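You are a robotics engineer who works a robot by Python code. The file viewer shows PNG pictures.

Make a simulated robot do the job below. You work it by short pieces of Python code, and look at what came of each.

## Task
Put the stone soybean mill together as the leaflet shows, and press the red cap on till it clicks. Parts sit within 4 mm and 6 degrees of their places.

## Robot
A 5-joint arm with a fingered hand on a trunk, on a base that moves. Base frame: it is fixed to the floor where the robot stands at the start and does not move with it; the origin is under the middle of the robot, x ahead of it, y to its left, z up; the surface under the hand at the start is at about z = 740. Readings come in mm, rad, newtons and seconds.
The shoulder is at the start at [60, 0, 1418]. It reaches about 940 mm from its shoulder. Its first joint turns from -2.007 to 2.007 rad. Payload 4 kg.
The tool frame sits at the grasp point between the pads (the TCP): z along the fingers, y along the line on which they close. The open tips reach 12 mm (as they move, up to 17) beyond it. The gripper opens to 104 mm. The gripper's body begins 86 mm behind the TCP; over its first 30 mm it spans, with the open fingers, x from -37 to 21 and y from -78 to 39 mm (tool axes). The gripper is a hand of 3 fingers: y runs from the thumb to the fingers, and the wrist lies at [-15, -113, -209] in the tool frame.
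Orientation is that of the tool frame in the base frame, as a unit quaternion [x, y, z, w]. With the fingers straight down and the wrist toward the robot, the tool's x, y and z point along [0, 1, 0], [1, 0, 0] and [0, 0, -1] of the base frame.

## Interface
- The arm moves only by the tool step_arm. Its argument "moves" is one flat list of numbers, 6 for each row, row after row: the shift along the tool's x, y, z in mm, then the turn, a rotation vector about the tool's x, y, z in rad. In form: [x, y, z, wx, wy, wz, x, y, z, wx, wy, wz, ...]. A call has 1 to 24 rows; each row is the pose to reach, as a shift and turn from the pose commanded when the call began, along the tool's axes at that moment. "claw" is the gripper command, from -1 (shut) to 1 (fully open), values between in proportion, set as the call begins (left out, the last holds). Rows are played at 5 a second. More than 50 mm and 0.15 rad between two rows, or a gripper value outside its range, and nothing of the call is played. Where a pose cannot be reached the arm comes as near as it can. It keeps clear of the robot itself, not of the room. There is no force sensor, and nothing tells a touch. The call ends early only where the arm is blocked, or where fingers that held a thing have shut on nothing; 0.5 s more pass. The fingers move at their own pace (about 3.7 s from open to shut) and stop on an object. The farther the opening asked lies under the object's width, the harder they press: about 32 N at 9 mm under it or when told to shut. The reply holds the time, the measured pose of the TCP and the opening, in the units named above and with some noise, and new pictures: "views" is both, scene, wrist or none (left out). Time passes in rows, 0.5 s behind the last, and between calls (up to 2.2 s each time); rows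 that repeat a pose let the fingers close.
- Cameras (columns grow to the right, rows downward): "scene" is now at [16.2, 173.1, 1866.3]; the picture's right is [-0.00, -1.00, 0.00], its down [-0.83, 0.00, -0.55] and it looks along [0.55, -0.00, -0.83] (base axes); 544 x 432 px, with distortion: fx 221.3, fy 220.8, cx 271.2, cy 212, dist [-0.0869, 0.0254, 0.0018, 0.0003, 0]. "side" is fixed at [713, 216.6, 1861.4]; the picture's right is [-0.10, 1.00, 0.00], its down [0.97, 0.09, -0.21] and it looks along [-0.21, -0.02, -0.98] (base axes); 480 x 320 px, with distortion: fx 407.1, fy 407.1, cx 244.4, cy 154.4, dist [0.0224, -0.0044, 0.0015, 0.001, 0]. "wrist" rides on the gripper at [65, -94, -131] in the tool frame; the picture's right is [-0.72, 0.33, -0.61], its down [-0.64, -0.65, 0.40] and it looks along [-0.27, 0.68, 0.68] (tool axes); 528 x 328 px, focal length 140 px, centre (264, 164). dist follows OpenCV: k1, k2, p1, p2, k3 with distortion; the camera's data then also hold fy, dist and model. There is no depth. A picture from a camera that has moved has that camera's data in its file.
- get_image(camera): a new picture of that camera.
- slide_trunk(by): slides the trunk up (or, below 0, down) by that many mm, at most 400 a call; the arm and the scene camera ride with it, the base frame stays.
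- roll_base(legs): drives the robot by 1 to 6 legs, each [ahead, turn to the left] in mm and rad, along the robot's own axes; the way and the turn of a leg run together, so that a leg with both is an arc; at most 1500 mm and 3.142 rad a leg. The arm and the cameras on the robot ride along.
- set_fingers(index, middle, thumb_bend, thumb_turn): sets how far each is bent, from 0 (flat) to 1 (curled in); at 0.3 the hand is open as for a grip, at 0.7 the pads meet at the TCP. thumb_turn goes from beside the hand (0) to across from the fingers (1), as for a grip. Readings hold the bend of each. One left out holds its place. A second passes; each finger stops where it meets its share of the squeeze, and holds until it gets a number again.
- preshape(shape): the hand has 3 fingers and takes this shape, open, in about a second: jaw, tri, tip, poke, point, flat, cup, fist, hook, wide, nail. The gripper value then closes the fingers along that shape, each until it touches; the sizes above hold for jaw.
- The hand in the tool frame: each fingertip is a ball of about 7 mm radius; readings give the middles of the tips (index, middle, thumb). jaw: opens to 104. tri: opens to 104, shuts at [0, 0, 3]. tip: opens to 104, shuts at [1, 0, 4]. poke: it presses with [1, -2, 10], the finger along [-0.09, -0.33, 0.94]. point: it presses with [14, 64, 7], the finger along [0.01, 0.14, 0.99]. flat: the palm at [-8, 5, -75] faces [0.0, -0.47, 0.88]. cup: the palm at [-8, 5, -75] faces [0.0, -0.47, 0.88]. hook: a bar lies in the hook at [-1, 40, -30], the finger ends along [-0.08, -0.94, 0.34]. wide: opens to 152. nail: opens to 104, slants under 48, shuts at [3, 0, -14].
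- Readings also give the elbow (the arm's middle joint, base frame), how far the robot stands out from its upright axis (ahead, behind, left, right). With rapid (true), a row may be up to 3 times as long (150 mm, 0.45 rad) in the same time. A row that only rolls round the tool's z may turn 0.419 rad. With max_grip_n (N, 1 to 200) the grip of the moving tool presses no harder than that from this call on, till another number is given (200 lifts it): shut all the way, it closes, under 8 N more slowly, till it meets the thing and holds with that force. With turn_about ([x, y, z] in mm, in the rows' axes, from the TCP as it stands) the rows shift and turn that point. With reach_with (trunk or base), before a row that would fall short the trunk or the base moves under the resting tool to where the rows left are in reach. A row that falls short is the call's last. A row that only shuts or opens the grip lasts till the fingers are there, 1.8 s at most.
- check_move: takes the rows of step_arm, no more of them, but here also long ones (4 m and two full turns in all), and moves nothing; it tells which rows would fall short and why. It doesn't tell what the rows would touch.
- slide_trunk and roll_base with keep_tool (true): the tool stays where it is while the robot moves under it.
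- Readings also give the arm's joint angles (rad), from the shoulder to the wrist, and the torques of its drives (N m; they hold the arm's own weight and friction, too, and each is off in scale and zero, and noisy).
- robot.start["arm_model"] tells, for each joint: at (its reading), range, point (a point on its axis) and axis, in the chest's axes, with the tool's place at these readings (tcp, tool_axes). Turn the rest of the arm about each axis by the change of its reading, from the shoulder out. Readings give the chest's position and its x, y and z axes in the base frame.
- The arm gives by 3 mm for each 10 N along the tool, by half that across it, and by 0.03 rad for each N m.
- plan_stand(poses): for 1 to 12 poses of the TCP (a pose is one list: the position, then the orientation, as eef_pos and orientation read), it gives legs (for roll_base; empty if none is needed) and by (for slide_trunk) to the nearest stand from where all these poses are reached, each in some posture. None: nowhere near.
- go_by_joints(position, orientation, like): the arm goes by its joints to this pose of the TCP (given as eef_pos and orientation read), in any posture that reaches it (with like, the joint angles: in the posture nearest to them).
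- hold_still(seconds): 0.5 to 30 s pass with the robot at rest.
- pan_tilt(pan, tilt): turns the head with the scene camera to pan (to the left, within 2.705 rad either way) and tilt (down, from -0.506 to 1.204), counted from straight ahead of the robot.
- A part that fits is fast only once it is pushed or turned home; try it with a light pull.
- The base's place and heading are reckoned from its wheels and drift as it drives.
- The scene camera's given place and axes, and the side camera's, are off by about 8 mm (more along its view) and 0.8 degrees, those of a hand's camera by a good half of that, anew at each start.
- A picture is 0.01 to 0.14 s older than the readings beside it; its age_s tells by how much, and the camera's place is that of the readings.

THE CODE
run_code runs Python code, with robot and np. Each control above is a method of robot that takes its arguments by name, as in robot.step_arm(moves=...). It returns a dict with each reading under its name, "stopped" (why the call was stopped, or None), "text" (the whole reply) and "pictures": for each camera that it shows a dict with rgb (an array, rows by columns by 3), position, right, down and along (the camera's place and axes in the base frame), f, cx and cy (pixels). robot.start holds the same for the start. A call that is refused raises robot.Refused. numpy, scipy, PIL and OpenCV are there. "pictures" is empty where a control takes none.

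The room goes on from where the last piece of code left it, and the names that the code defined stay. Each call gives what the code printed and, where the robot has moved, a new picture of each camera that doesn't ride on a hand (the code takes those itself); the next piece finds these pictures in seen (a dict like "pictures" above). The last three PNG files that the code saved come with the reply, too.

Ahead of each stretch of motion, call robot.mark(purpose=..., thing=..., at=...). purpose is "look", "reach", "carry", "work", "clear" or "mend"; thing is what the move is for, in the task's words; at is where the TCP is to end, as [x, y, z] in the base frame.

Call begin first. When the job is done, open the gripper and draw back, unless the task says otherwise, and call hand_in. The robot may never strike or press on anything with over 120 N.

Request:
begin()

```text
The code runs in /workdir/runs/start0.
time_s: 0.0
eef_pos: [279.4, 183.3, 956.2]
orientation: [0.452, 0.858, 0.227, 0.093]
opening: 103.7
shape: jaw
bend: [0.3, 0.3, 0.3, 0.97]
fingertips: [[6.0, 57.7, 3.1], [-11.2, 58.3, 3.9], [-0.1, -58.6, 2.0]]
joint angles: [-0.635, 1.684, 0.0, 2.328, 0.0, -2.011, 0.052]
joint torques: [0.41, -13.59, 1.24, 3.5, -0.02, -0.94, 0.09]
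elbow: [326.6, 195.9, 1339.8]
trunk travel left (down, up): [-931.0, 59.0]
robot x, y, heading: [1.1, -4.0, -0.004]
stands out: [412.0, 286.0, 326.0, 326.0]
chest position: [-0.2, 0.4, 1417.0]
chest axes: [[1.0, 0.0, 0.0], [0.0, 1.0, -0.0002], [0.0, 0.0002, 1.0]]
head pan, tilt: [-0.002, 0.988]
at 0 s; pictures: scene, side
```

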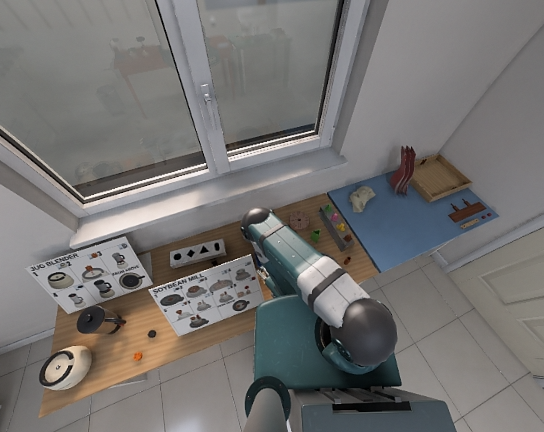

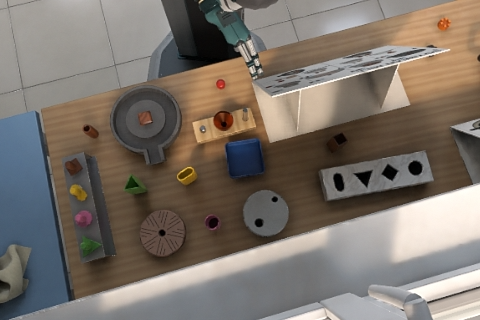

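```python
from PIL import Image
import cv2, json
print({k:v for k,v in robot.start.items() if k not in('pictures','text')})
def save(name,rgb,box=None,s=3):
    im=Image.fromarray(np.asarray(rgb).astype(np.uint8))
    if box: im=im.crop(box)
    im=im.resize((int(im.width*s),int(im.height*s)),Image.LANCZOS); im.save(name)
P={}
for c in ['scene','side','wrist']:
    r=robot.get_image(camera=c); P[c]=r['pictures'][c]
    print(c,{k:v for k,v in P[c].items() if k!='rgb'})
save('a.png',P['scene']['rgb'],(140,240,280,345),8)
save('b.png',P['side']['rgb'],(40,40,360,290),4)
save('c.png',P['wrist']['rgb'],None,2.5)
```

```text
{'stopped': None, 'time_s': 0.0, 'eef_pos': [279.4, 183.3, 956.2], 'orientation': [0.452, 0.858, 0.227, 0.093], 'opening': 103.7, 'shape': 'jaw', 'bend': [0.3, 0.3, 0.3, 0.97], 'fingertips': [[6.0, 57.7, 3.1], [-11.2, 58.3, 3.9], [-0.1, -58.6, 2.0]], 'joint angles': [-0.635, 1.684, 0.0, 2.328, 0.0, -2.011, 0.052], 'joint torques': [0.41, -13.59, 1.24, 3.5, -0.02, -0.94, 0.09], 'elbow': [326.6, 195.9, 1339.8], 'trunk travel left (down, up)': [-931.0, 59.0], 'robot x, y, heading': [1.1, -4.0, -0.004], 'stands out': [412.0, 286.0, 326.0, 326.0], 'chest position': [-0.2, 0.4, 1417.0], 'chest axes': [[1.0, 0.0, 0.0], [0.0, 1.0, -0.0002], [0.0, 0.0002, 1.0]], 'head pan, tilt': [-0.002, 0.988], 'arm_model': {'at': [-0.63617, 1.68442, 0.0, 2.32862, 0.0, -2.0101, 0.05288], 'range': [[-1.95477, 1.95477], [-0.31416, 2.70526], [0.0, 0.0], [0.03491, 2.56563], [0.0, 0.0], [-2.00713, 2.00713], [-3.00197, 3.00197]], 'point': [[60.0, -0.2, -99.9], [60.0, -0.2, 0.1], [141.3, 59.9, -11.5], [327.8, 197.6, -75.5], [277.3, 160.3, -177.1], [128.9, 50.7, -332.4], [180.0, 88.5, -361.7]], 'axis': [[0.0, 0.0002, -1.0], [-0.5941, 0.8044, 0.0001], [0.0, 0.0, 0.0], [-0.5941, 0.8044,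 0.0001], [0.0, 0.0, 0.0], [-0.5941, 0.8044, 0.0001], [0.7304, 0.5395, -0.4188]], 'slides': [False, False, False, False, False, False, False], 'tcp': [279.1, 182.8, -462.2], 'tool_axes': [[-0.5755, 0.8164, 0.048], [0.7333, 0.4892, 0.4722], [0.362, 0.307, -0.8802]]}}
scene {'position': array([  16.2,  173.1, 1866.3]), 'right': array([-1.8e-03, -1.0e+00,  2.0e-04]), 'down': array([-0.8348,  0.0014, -0.5506]), 'along': array([ 0.5506, -0.0011, -0.8348]), 'f': 221.3, 'cx': 271.2, 'cy': 212.0, 'fy': 220.8, 'dist': array([-0.0869,  0.0254,  0.0018,  0.0003,  0.    ]), 'model': 'radial', 'age_s': 0.122}
side {'position': array([ 713. ,  216.6, 1861.4]), 'right': array([-0.0959,  0.9954,  0.    ]), 'down': array([ 0.9737,  0.0938, -0.2076]), 'along': array([-0.2066, -0.0199, -0.9782]), 'f': 407.1, 'cx': 244.4, 'cy': 154.4, 'fy': 407.1, 'dist': array([ 0.0224, -0.0044,  0.0015,  0.001 ,  0.    ]), 'model': 'radial', 'age_s': 0.122}
wrist {'position': array([ 126.3,  150. , 1029.8]), 'right': array([ 0.4315, -0.6158,  0.6592]), 'down': array([ 0.037 , -0.718 , -0.6951]), 'along': array([ 0.9014,  0.3243, -0.287 ]), 'f': 139.9, 'cx': 264.0, 'cy': 164.0, 'age_s': 0.123}
at 0 s; pictures: a.png, b.png, c.png
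```

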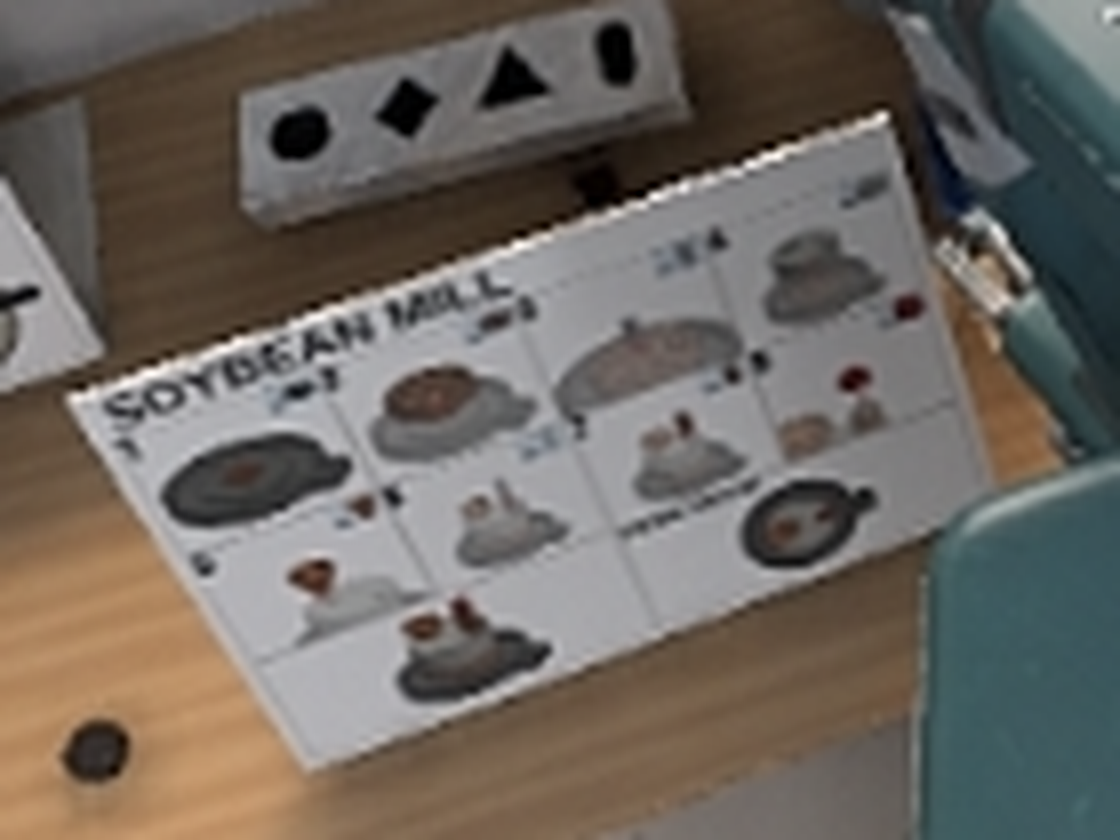

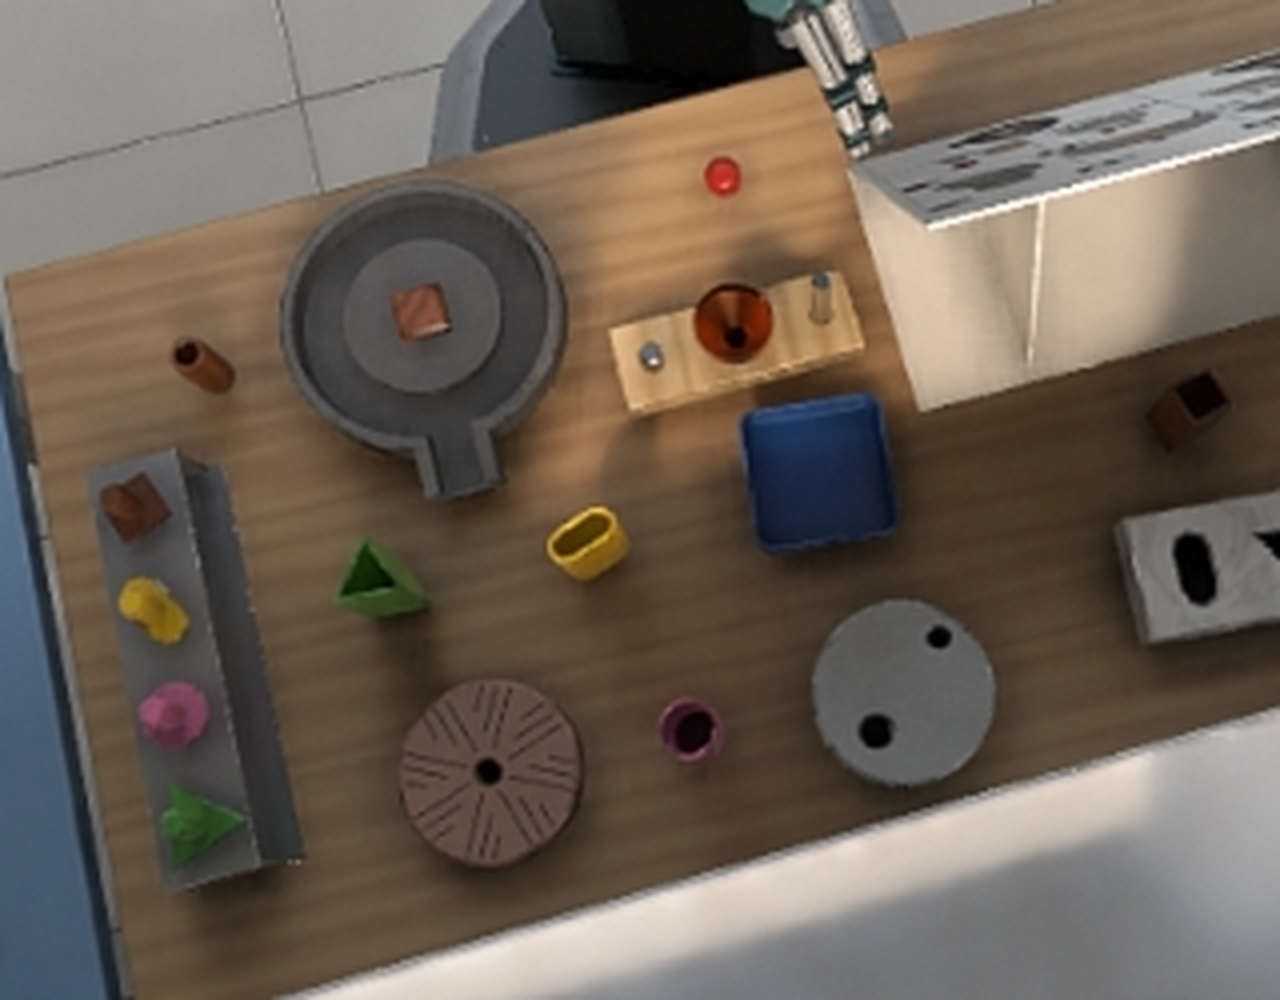

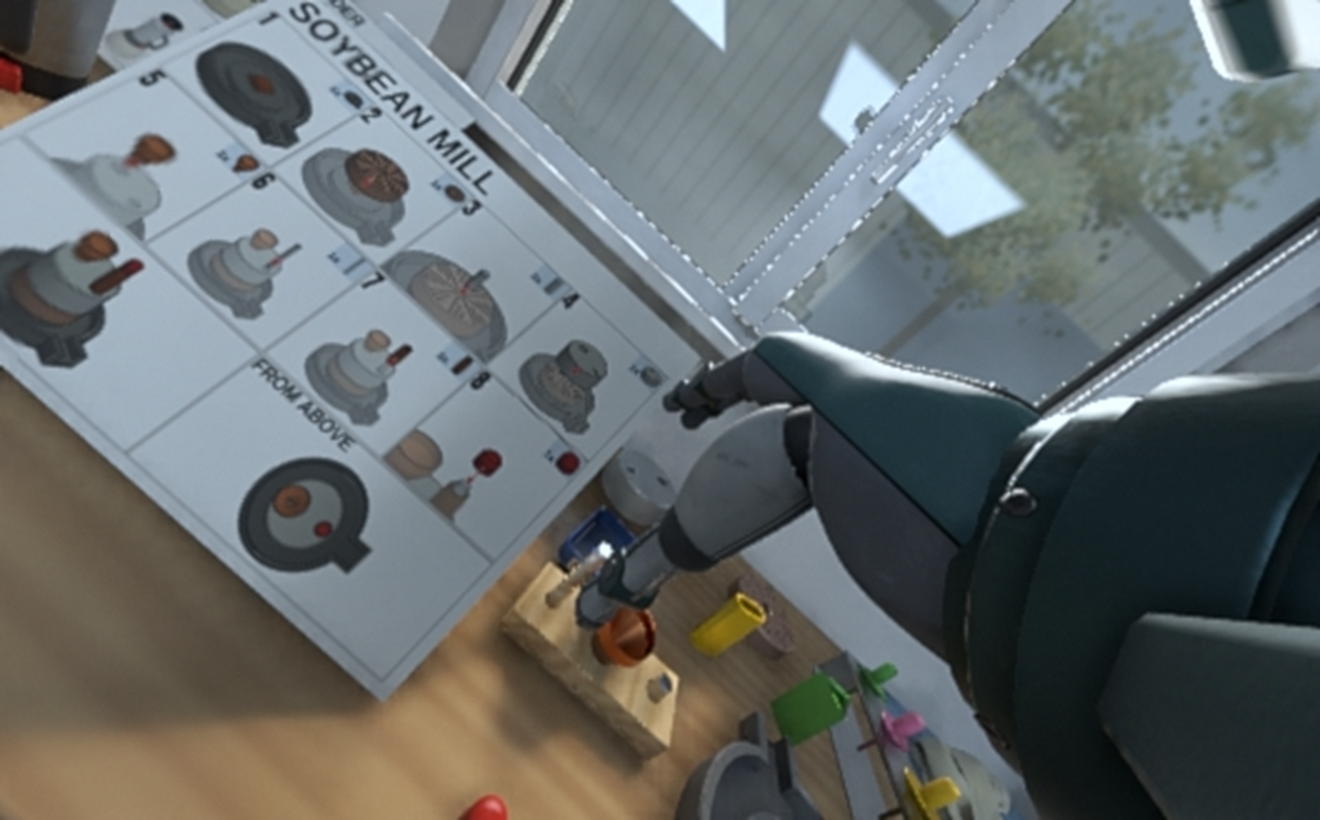

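```python
def avg(cam,n=8):
    ims=[];p=None
    for i in range(n):
        p=robot.get_image(camera=cam)['pictures'][cam]; ims.append(p['rgb'].astype(float))
    p=dict(p); p['rgb']=np.mean(ims,0); return p
r=robot.get_image(camera='side'); print(r['text'])
W0=avg('wrist'); S0=avg('side'); C0=avg('scene')
r=robot.get_image(camera='side'); print(r['text'])
im=W0['rgb'].astype(np.float32)
# leaflet corners in wrist picture
src=np.float32([[283,-18],[700,362],[385,698],[-190,205]])/2.5
dst=np.float32([[0,0],[1500,0],[1500,1050],[0,1050]])
H=cv2.getPerspectiveTransform(src,dst)
out=cv2.warpPerspective(im,H,(1500,1050),flags=cv2.INTER_LANCZOS4)
save('a.png',np.clip(out*1.4,0,255),None,1)
save('b.png',np.clip(W0['rgb']*1.3,0,255),(170,170,400,328),6)
save('c.png',np.clip(C0['rgb']*1.3,0,255),(230,180,400,300),7)
```

```text
taken
taken
at 0 s; pictures: a.png, b.png, c.png
```

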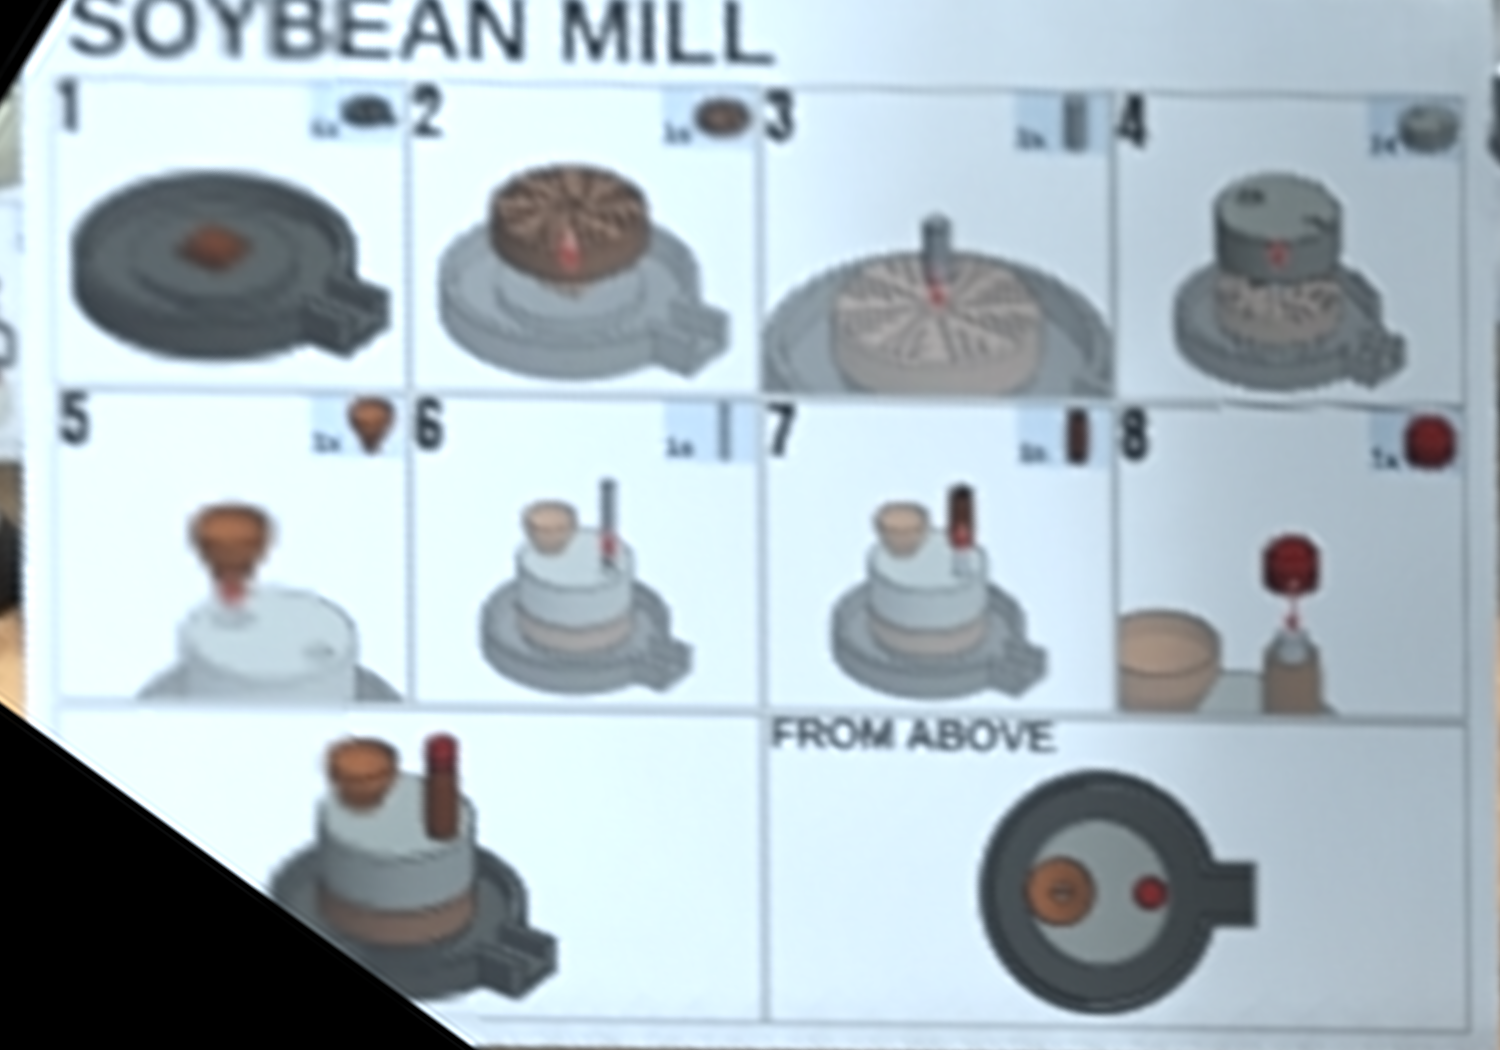

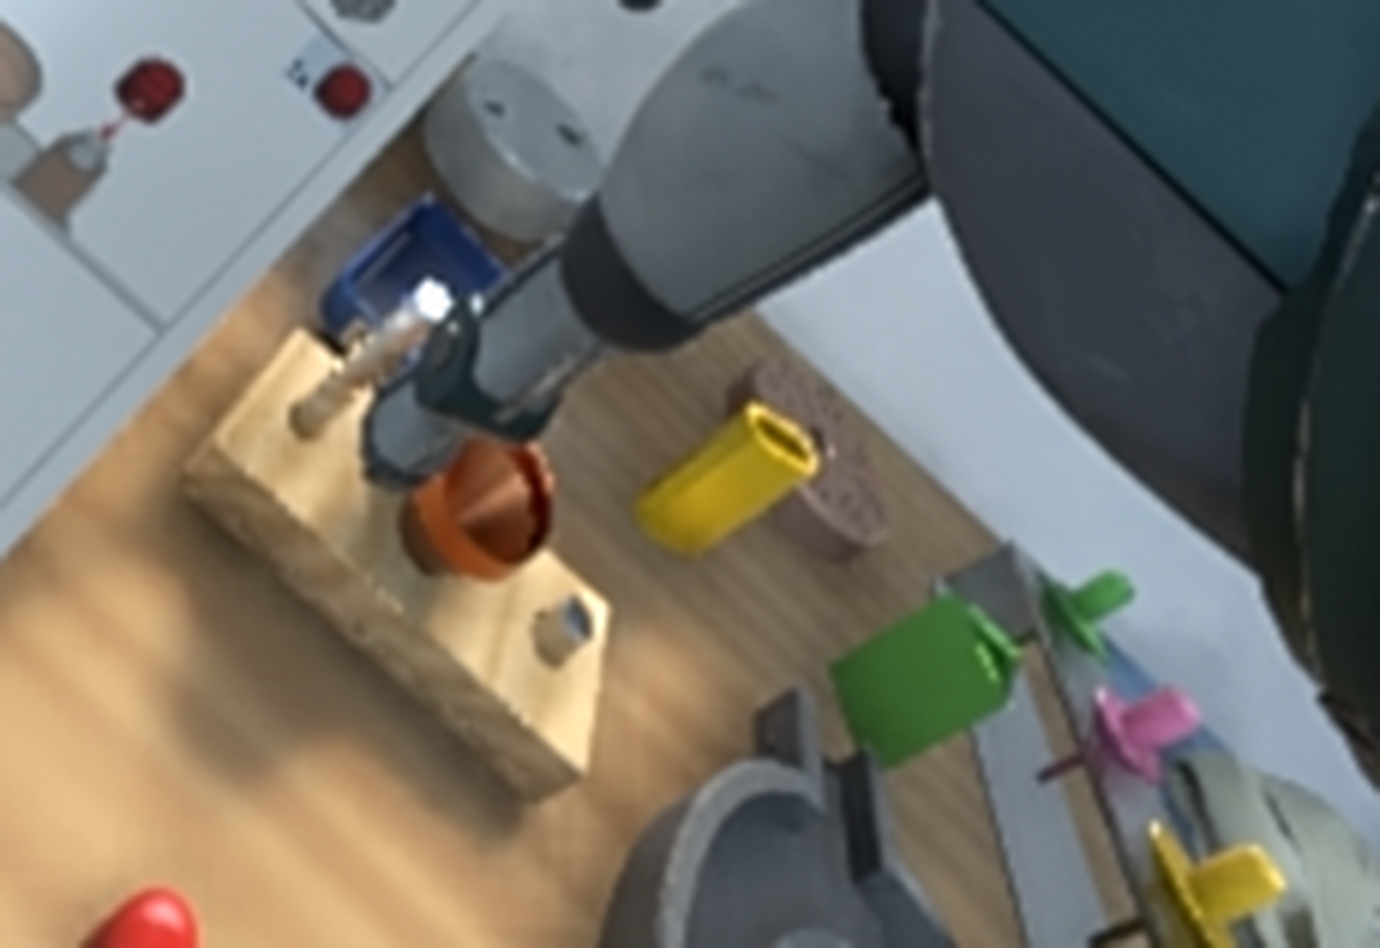

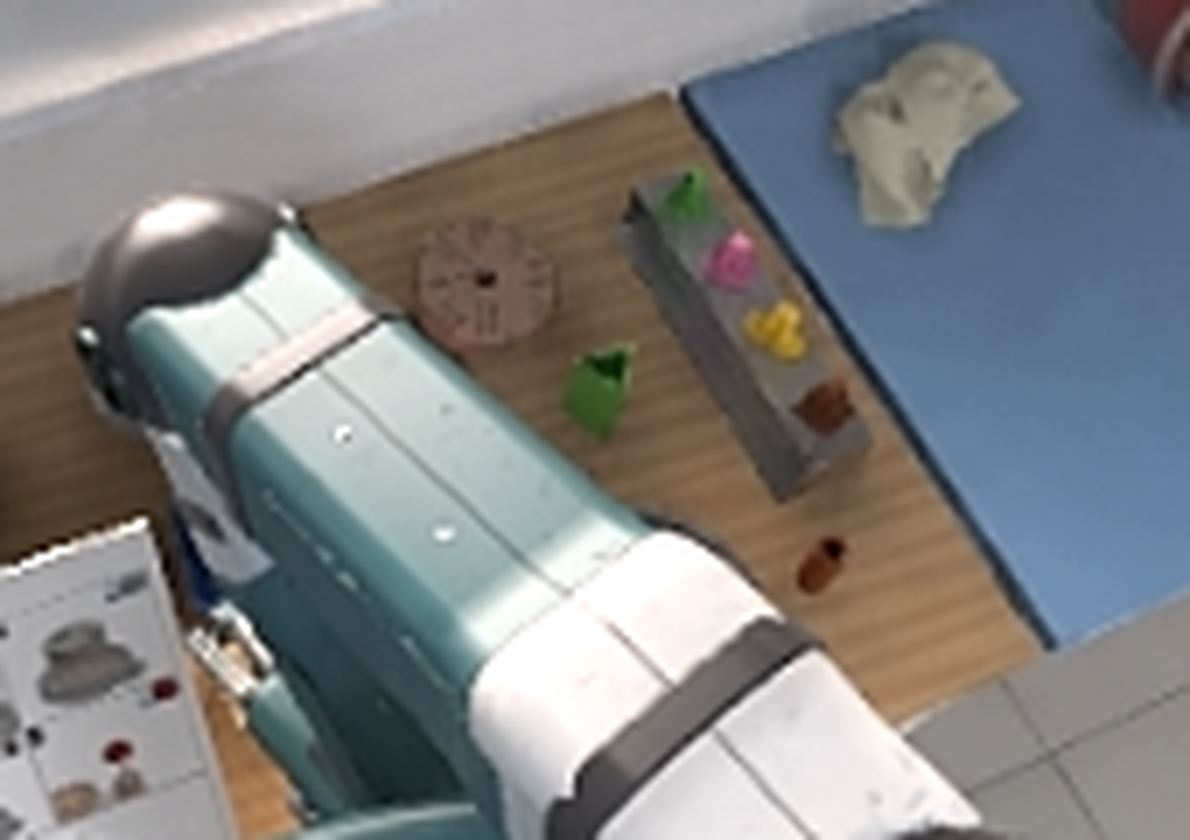

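```python
from scipy.spatial.transform import Rotation as Rot
from scipy.optimize import least_squares
np.set_printoptions(precision=3,suppress=True,linewidth=160)
def camR(p):
    R=np.array([p['right'],p['down'],p['along']],float).T
    u,_,vt=np.linalg.svd(R); return u@vt
def Kd(p):
    K=np.array([[p['f'],0,p['cx']],[0,p.get('fy',p['f']),p['cy']],[0,0,1.]]); d=np.array(p.get('dist',np.zeros(5)),float); return K,d
def proj(p,X):
    X=np.atleast_2d(np.array(X,float)); Xc=(X-p['position'])@camR(p); K,d=Kd(p)
    x=Xc[:,0]/Xc[:,2]; y=Xc[:,1]/Xc[:,2]; r2=x*x+y*y; k=1+d[0]*r2+d[1]*r2*r2+d[4]*r2**3
    xd=x*k+2*d[2]*x*y+d[3]*(r2+2*x*x); yd=y*k+d[2]*(r2+2*y*y)+2*d[3]*x*y
    return np.c_[K[0,0]*xd+K[0,2],K[1,1]*yd+K[1,2]]
def ray(p,uv):
    K,d=Kd(p); uv=np.array(uv,float).reshape(-1,1,2)
    n=cv2.undistortPointsIter(uv,K,d,None,None,(cv2.TERM_CRITERIA_COUNT|cv2.TERM_CRITERIA_EPS,50,1e-9)).reshape(-1,2)
    v=np.c_[n,np.ones(len(n))]@camR(p).T; return v/np.linalg.norm(v,axis=1)[:,None]
def onz(p,uv,z):
    v=ray(p,uv); t=(z-p['position'][2])/v[:,2]; return np.squeeze(p['position']+v*t[:,None])
def tri(obs):
    A=np.zeros((3,3));b=np.zeros(3)
    for p,uv in obs:
        v=ray(p,uv)[0]; M=np.eye(3)-np.outer(v,v); A+=M; b+=M@p['position']
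    X=np.linalg.solve(A,b); return X,[ (proj(p,X)[0]-uv).round(1) for p,uv in obs]
def zoom(name,p,box,s=8,gain=1.0,pts=None,step=10,curves=None,gamma=1.0):
    rgb=np.clip(255*(np.asarray(p['rgb'],float)*gain/255)**gamma,0,255).astype(np.uint8)
    x0,y0,x1,y1=box
    im=np.array(Image.fromarray(rgb).crop(box).resize((int((x1-x0)*s),int((y1-y0)*s)),Image.BICUBIC))
    f=lambda u,v:(int(round((u-x0+.5)*s-.5)),int(round((v-y0+.5)*s-.5)))
    if step:
      for u in range(-(-x0//step)*step,x1,step):
        a=f(u,y0); cv2.line(im,(a[0],0),(a[0],8),(255,255,0),1); cv2.putText(im,str(u),(a[0]-12,20),0,.4,(255,255,0),1)
      for v in range(-(-y0//step)*step,y1,step):
        a=f(x0,v); cv2.line(im,(0,a[1]),(8,a[1]),(255,255,0),1); cv2.putText(im,str(v),(10,a[1]+4),0,.4,(255,255,0),1)
    if pts is not None:
        for u,v in pts: cv2.drawMarker(im,f(u,v),(0,255,0),cv2.MARKER_CROSS,10,1)
    if curves is not None:
        for c in curves:
            for u,v in c:
                if abs(u)<5000 and abs(v)<5000: cv2.circle(im,f(u,v),1,(0,255,255),-1)
    if name: Image.fromarray(im).save(name)
    return im
sb=lambda x,y:(40+(x+.5)/4-.5,40+(y+.5)/4-.5)
wb=lambda x,y:(170+(x+.5)/6-.5,170+(y+.5)/6-.5)
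cb=lambda x,y:(230+(x+.5)/7-.5,180+(y+.5)/7-.5)
print('lower hole',tri([(S0,sb(489,770)),(W0,wb(820,442)),(C0,cb(486,279))]))
print('upper small',tri([(S0,sb(938,636)),(W0,wb(494,107))]))
print('upper big',tri([(S0,sb(876,731)),(W0,wb(570,132))]))
print('rod top',tri([(S0,sb(821,280)),(W0,wb(432,298))]))
print('rod bot',tri([(S0,sb(822,315)),(W0,wb(305,420))]))
print('pin top',tri([(S0,sb(650,354)),(W0,wb(575,620))]))
print('block c',tri([(S0,sb(632,411)),(W0,wb(610,608))]),tri([(S0,sb(610,328)),(W0,wb(583,768))]),tri([(S0,sb(839,270)),(W0,wb(215,437))]),tri([(S0,sb(864,345)),(W0,wb(300,328))]))
print('yellow top',tri([(S0,sb(582,534)),(W0,wb(783,440))]))
print('sleeve top',tri([(S0,sb(185,352)),(C0,cb(835,547))]))
print('leaflet corner',tri([(S0,sb(928,226)),(C0,cb(143,518)),(W0,(700/2.5,362/2.5))]))
for n,uv,z in [('basin key',(421,312),775),('spout',(466,490),770),('cap',(722,176),755),('table c',(5,275),740),('table e',(900,45),740),('table e2',(130,990),740),('sleeve b',(221,379),740)]:
    print(n,onz(S0,sb(*uv),z))
zoom('a.png',S0,(100,75,200,175),11,1.4)
zoom('b.png',S0,(130,200,200,265),16,1.8)
zoom('c.png',S0,(180,70,300,245),7,1.2)
```

```text
lower hole (array([705.199,   1.991, 759.336]), [array([ 2.5, -2. ]), array([-1. ,  0.8]), array([ 1. , -1.7])])
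upper small (array([595.957, 286.585, 781.493]), [array([ 0.8, -0.1]), array([0.4, 0.4])])
upper big (array([661.64 , 252.432, 782.231]), [array([ 1.3, -0.1]), array([0.5, 0.6])])
rod top (array([375.084, 188.114, 834.088]), [array([ 1.1, -0.1]), array([0.8, 1.1])])
rod bot (array([375.16 , 188.322, 755.655]), [array([ 0.8, -0. ]), array([0.6, 0.8])])
pin top (array([420.141,  72.368, 771.638]), [array([0.7, 0.2]), array([0.6, 0.8])])
block c (array([457.976,  60.764, 756.644]), [array([-0., -0.]), array([-0., -0.])]) (array([400.385,  40.019, 757.932]), [array([0.6, 0.2]), array([0.5, 0.8])]) (array([340.354, 198.36 , 755.432]), [array([ 1.2, -0.1]), array([1. , 1.4])]) (array([394.396, 219.969, 756.783]), [array([ 0.8, -0.1]), array([0.6, 0.8])])
yellow top (array([556.972,  48.604, 817.848]), [array([0.6, 0.2]), array([0.4, 0.4])])
sleeve top (array([ 449.445, -243.412,  772.226]), [array([2.2, 0.2]), array([ 1.1, -0.2])])
leaflet corner (array([387.061, 252.18 , 994.788]), [array([ 2.5, -1.4]), array([ 2.3, -1.3]), array([-2.7, -0.6])])
basin key [405.936 -90.952 775.   ]
spout [526.927 -43.291 770.   ]
cap [278.23  104.334 755.   ]
table c [ 397.216 -401.564  740.   ]
table e [156.953 223.38  740.   ]
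table e2 [ 872.681 -221.598  740.   ]
sleeve b [ 458.759 -234.628  740.   ]
at 0 s; pictures: a.png, b.png, c.png
```

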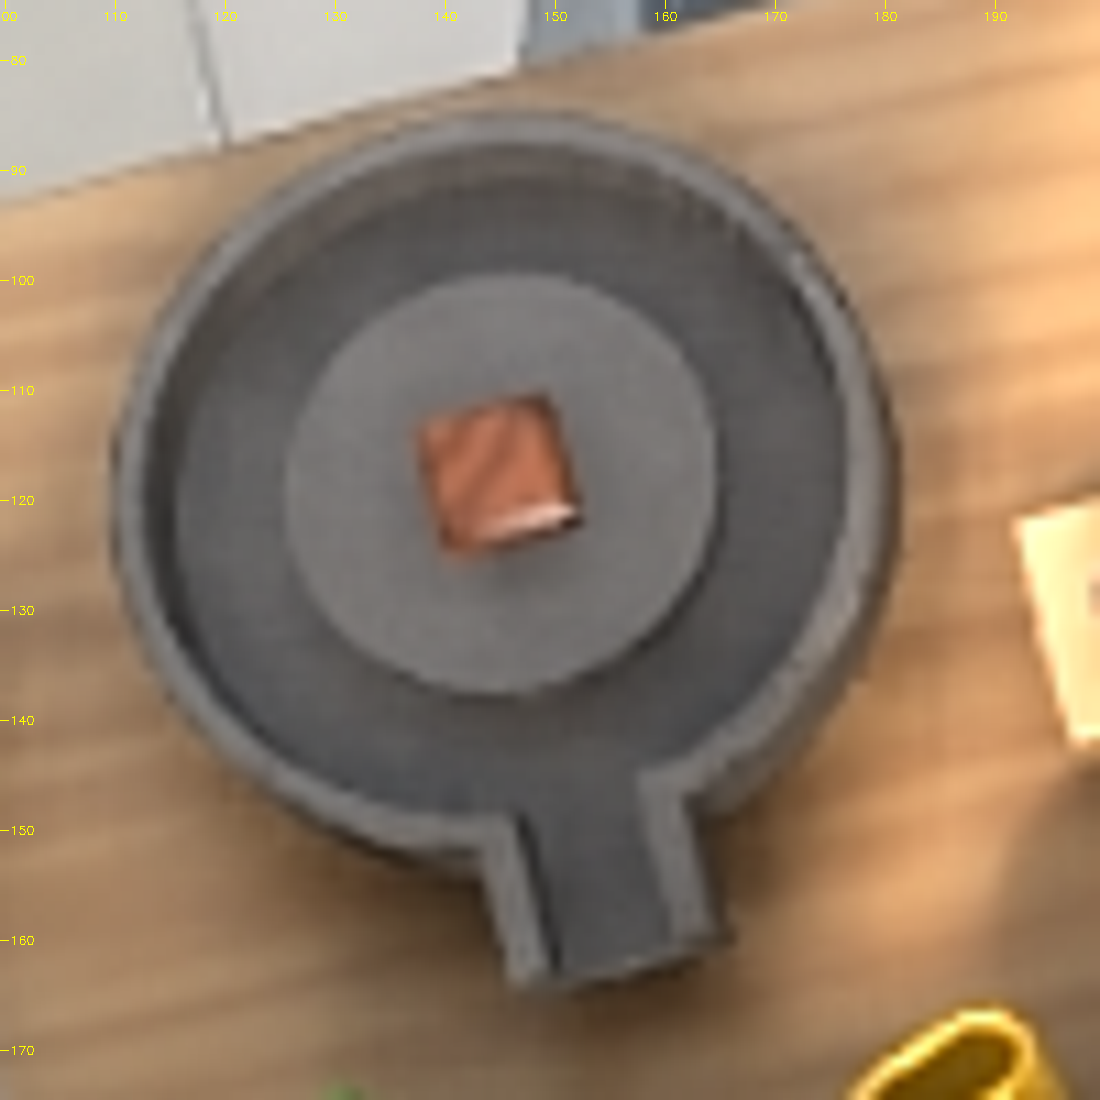

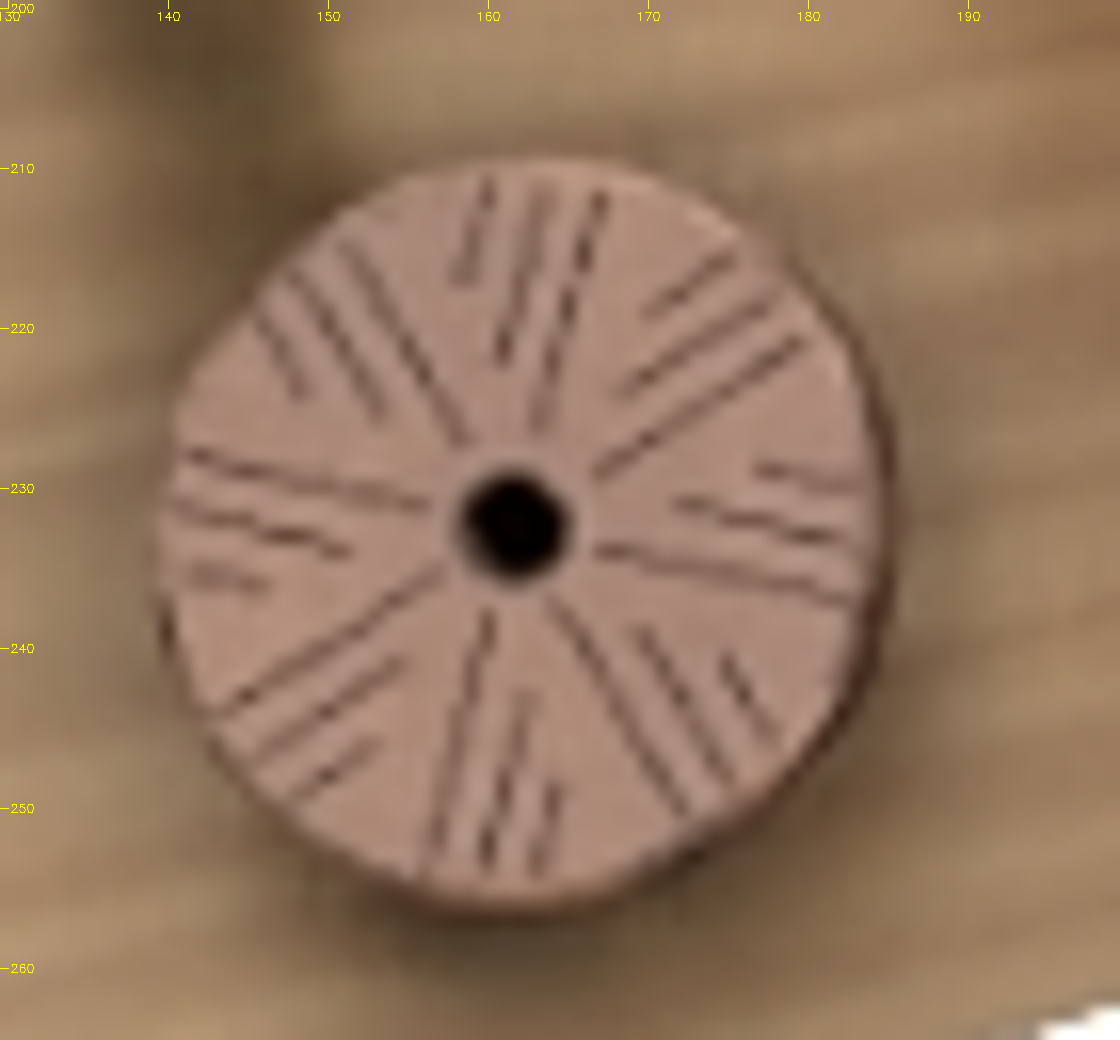

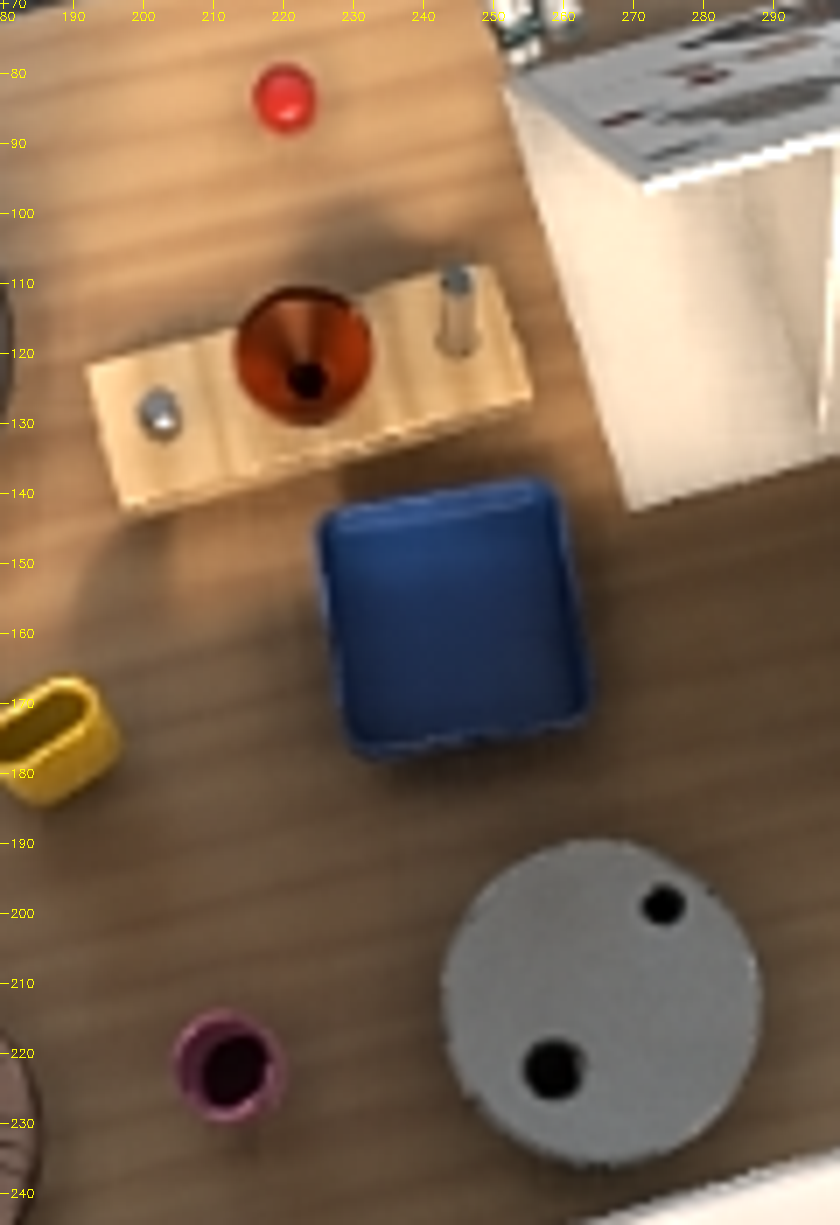

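```python
r=robot.get_image(camera='wrist'); print(r.keys())
AM=robot.start['arm_model']
TA=np.array(AM['tool_axes']).T
print('roll axis in tool',TA.T@np.array(AM['axis'][6]),'wrist',TA.T@(np.array(AM['point'][5])-AM['tcp']),TA.T@(np.array(AM['point'][6])-AM['tcp']),'pitch axis',TA.T@np.array(AM['axis'][5]))
def fk(q):
    R=TA.copy(); p=np.array(AM['tcp'],float)
    for i in [6,5,3,1,0]:
        a=np.array(AM['axis'][i],float); a/=np.linalg.norm(a); o=np.array(AM['point'][i])
        Q=Rot.from_rotvec(a*(q[i]-AM['at'][i])).as_matrix(); p=o+Q@(p-o); R=Q@R
    return p,R
print(fk([0,1.684,0,2.328,0,-2.011,0]))
print(robot.check_move(moves=[0,0,0,0,0,0])['text'])
print(robot.check_move(moves=[0,0,0,0,0,0.3])['text'])
zoom('a.png',C0,(200,120,400,260),7,1.2)
zoom('b.png',S0,(0,0,480,320),3,1.1,step=20)
zoom('c.png',W0,(150,60,400,260),6,1.3)
```

```text
dict_keys(['stopped', 'text', 'taken', 'pictures'])
roll axis in tool [0.    0.602 0.799] wrist [ -15.176 -113.473 -209.177] [ -15.13   -71.345 -153.284] pitch axis [ 0.999 -0.042  0.032]
(array([ 345.116,   15.001, -462.735]), array([[-0.   ,  0.88 ,  0.475],
       [ 1.   ,  0.   ,  0.   ],
       [ 0.   ,  0.475, -0.88 ]]))
every row is in reach
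fingertips at the last pose, as now bent (base frame): [[319.0, 217.0, 981.0], [330.0, 204.0, 979.0], [237.0, 155.0, 926.0]]
would fall short: row 1 (row 1: joint 4 at its end (1 is at the shoulder); short by 1.0 mm and 0.297 rad; no clear posture reaches the last pose from here; it does with the tool turned by [-0.175, 0.489, 0.105] rad about the base axes; with reach_with the robot looks for a place from which the rows are in reach)
fingertips at the last pose, as now bent (base frame): [[329.0, 202.0, 979.0], [336.0, 187.0, 976.0], [228.0, 170.0, 928.0]]
at 0 s; pictures: scene, side, a.png, b.png, c.png
```

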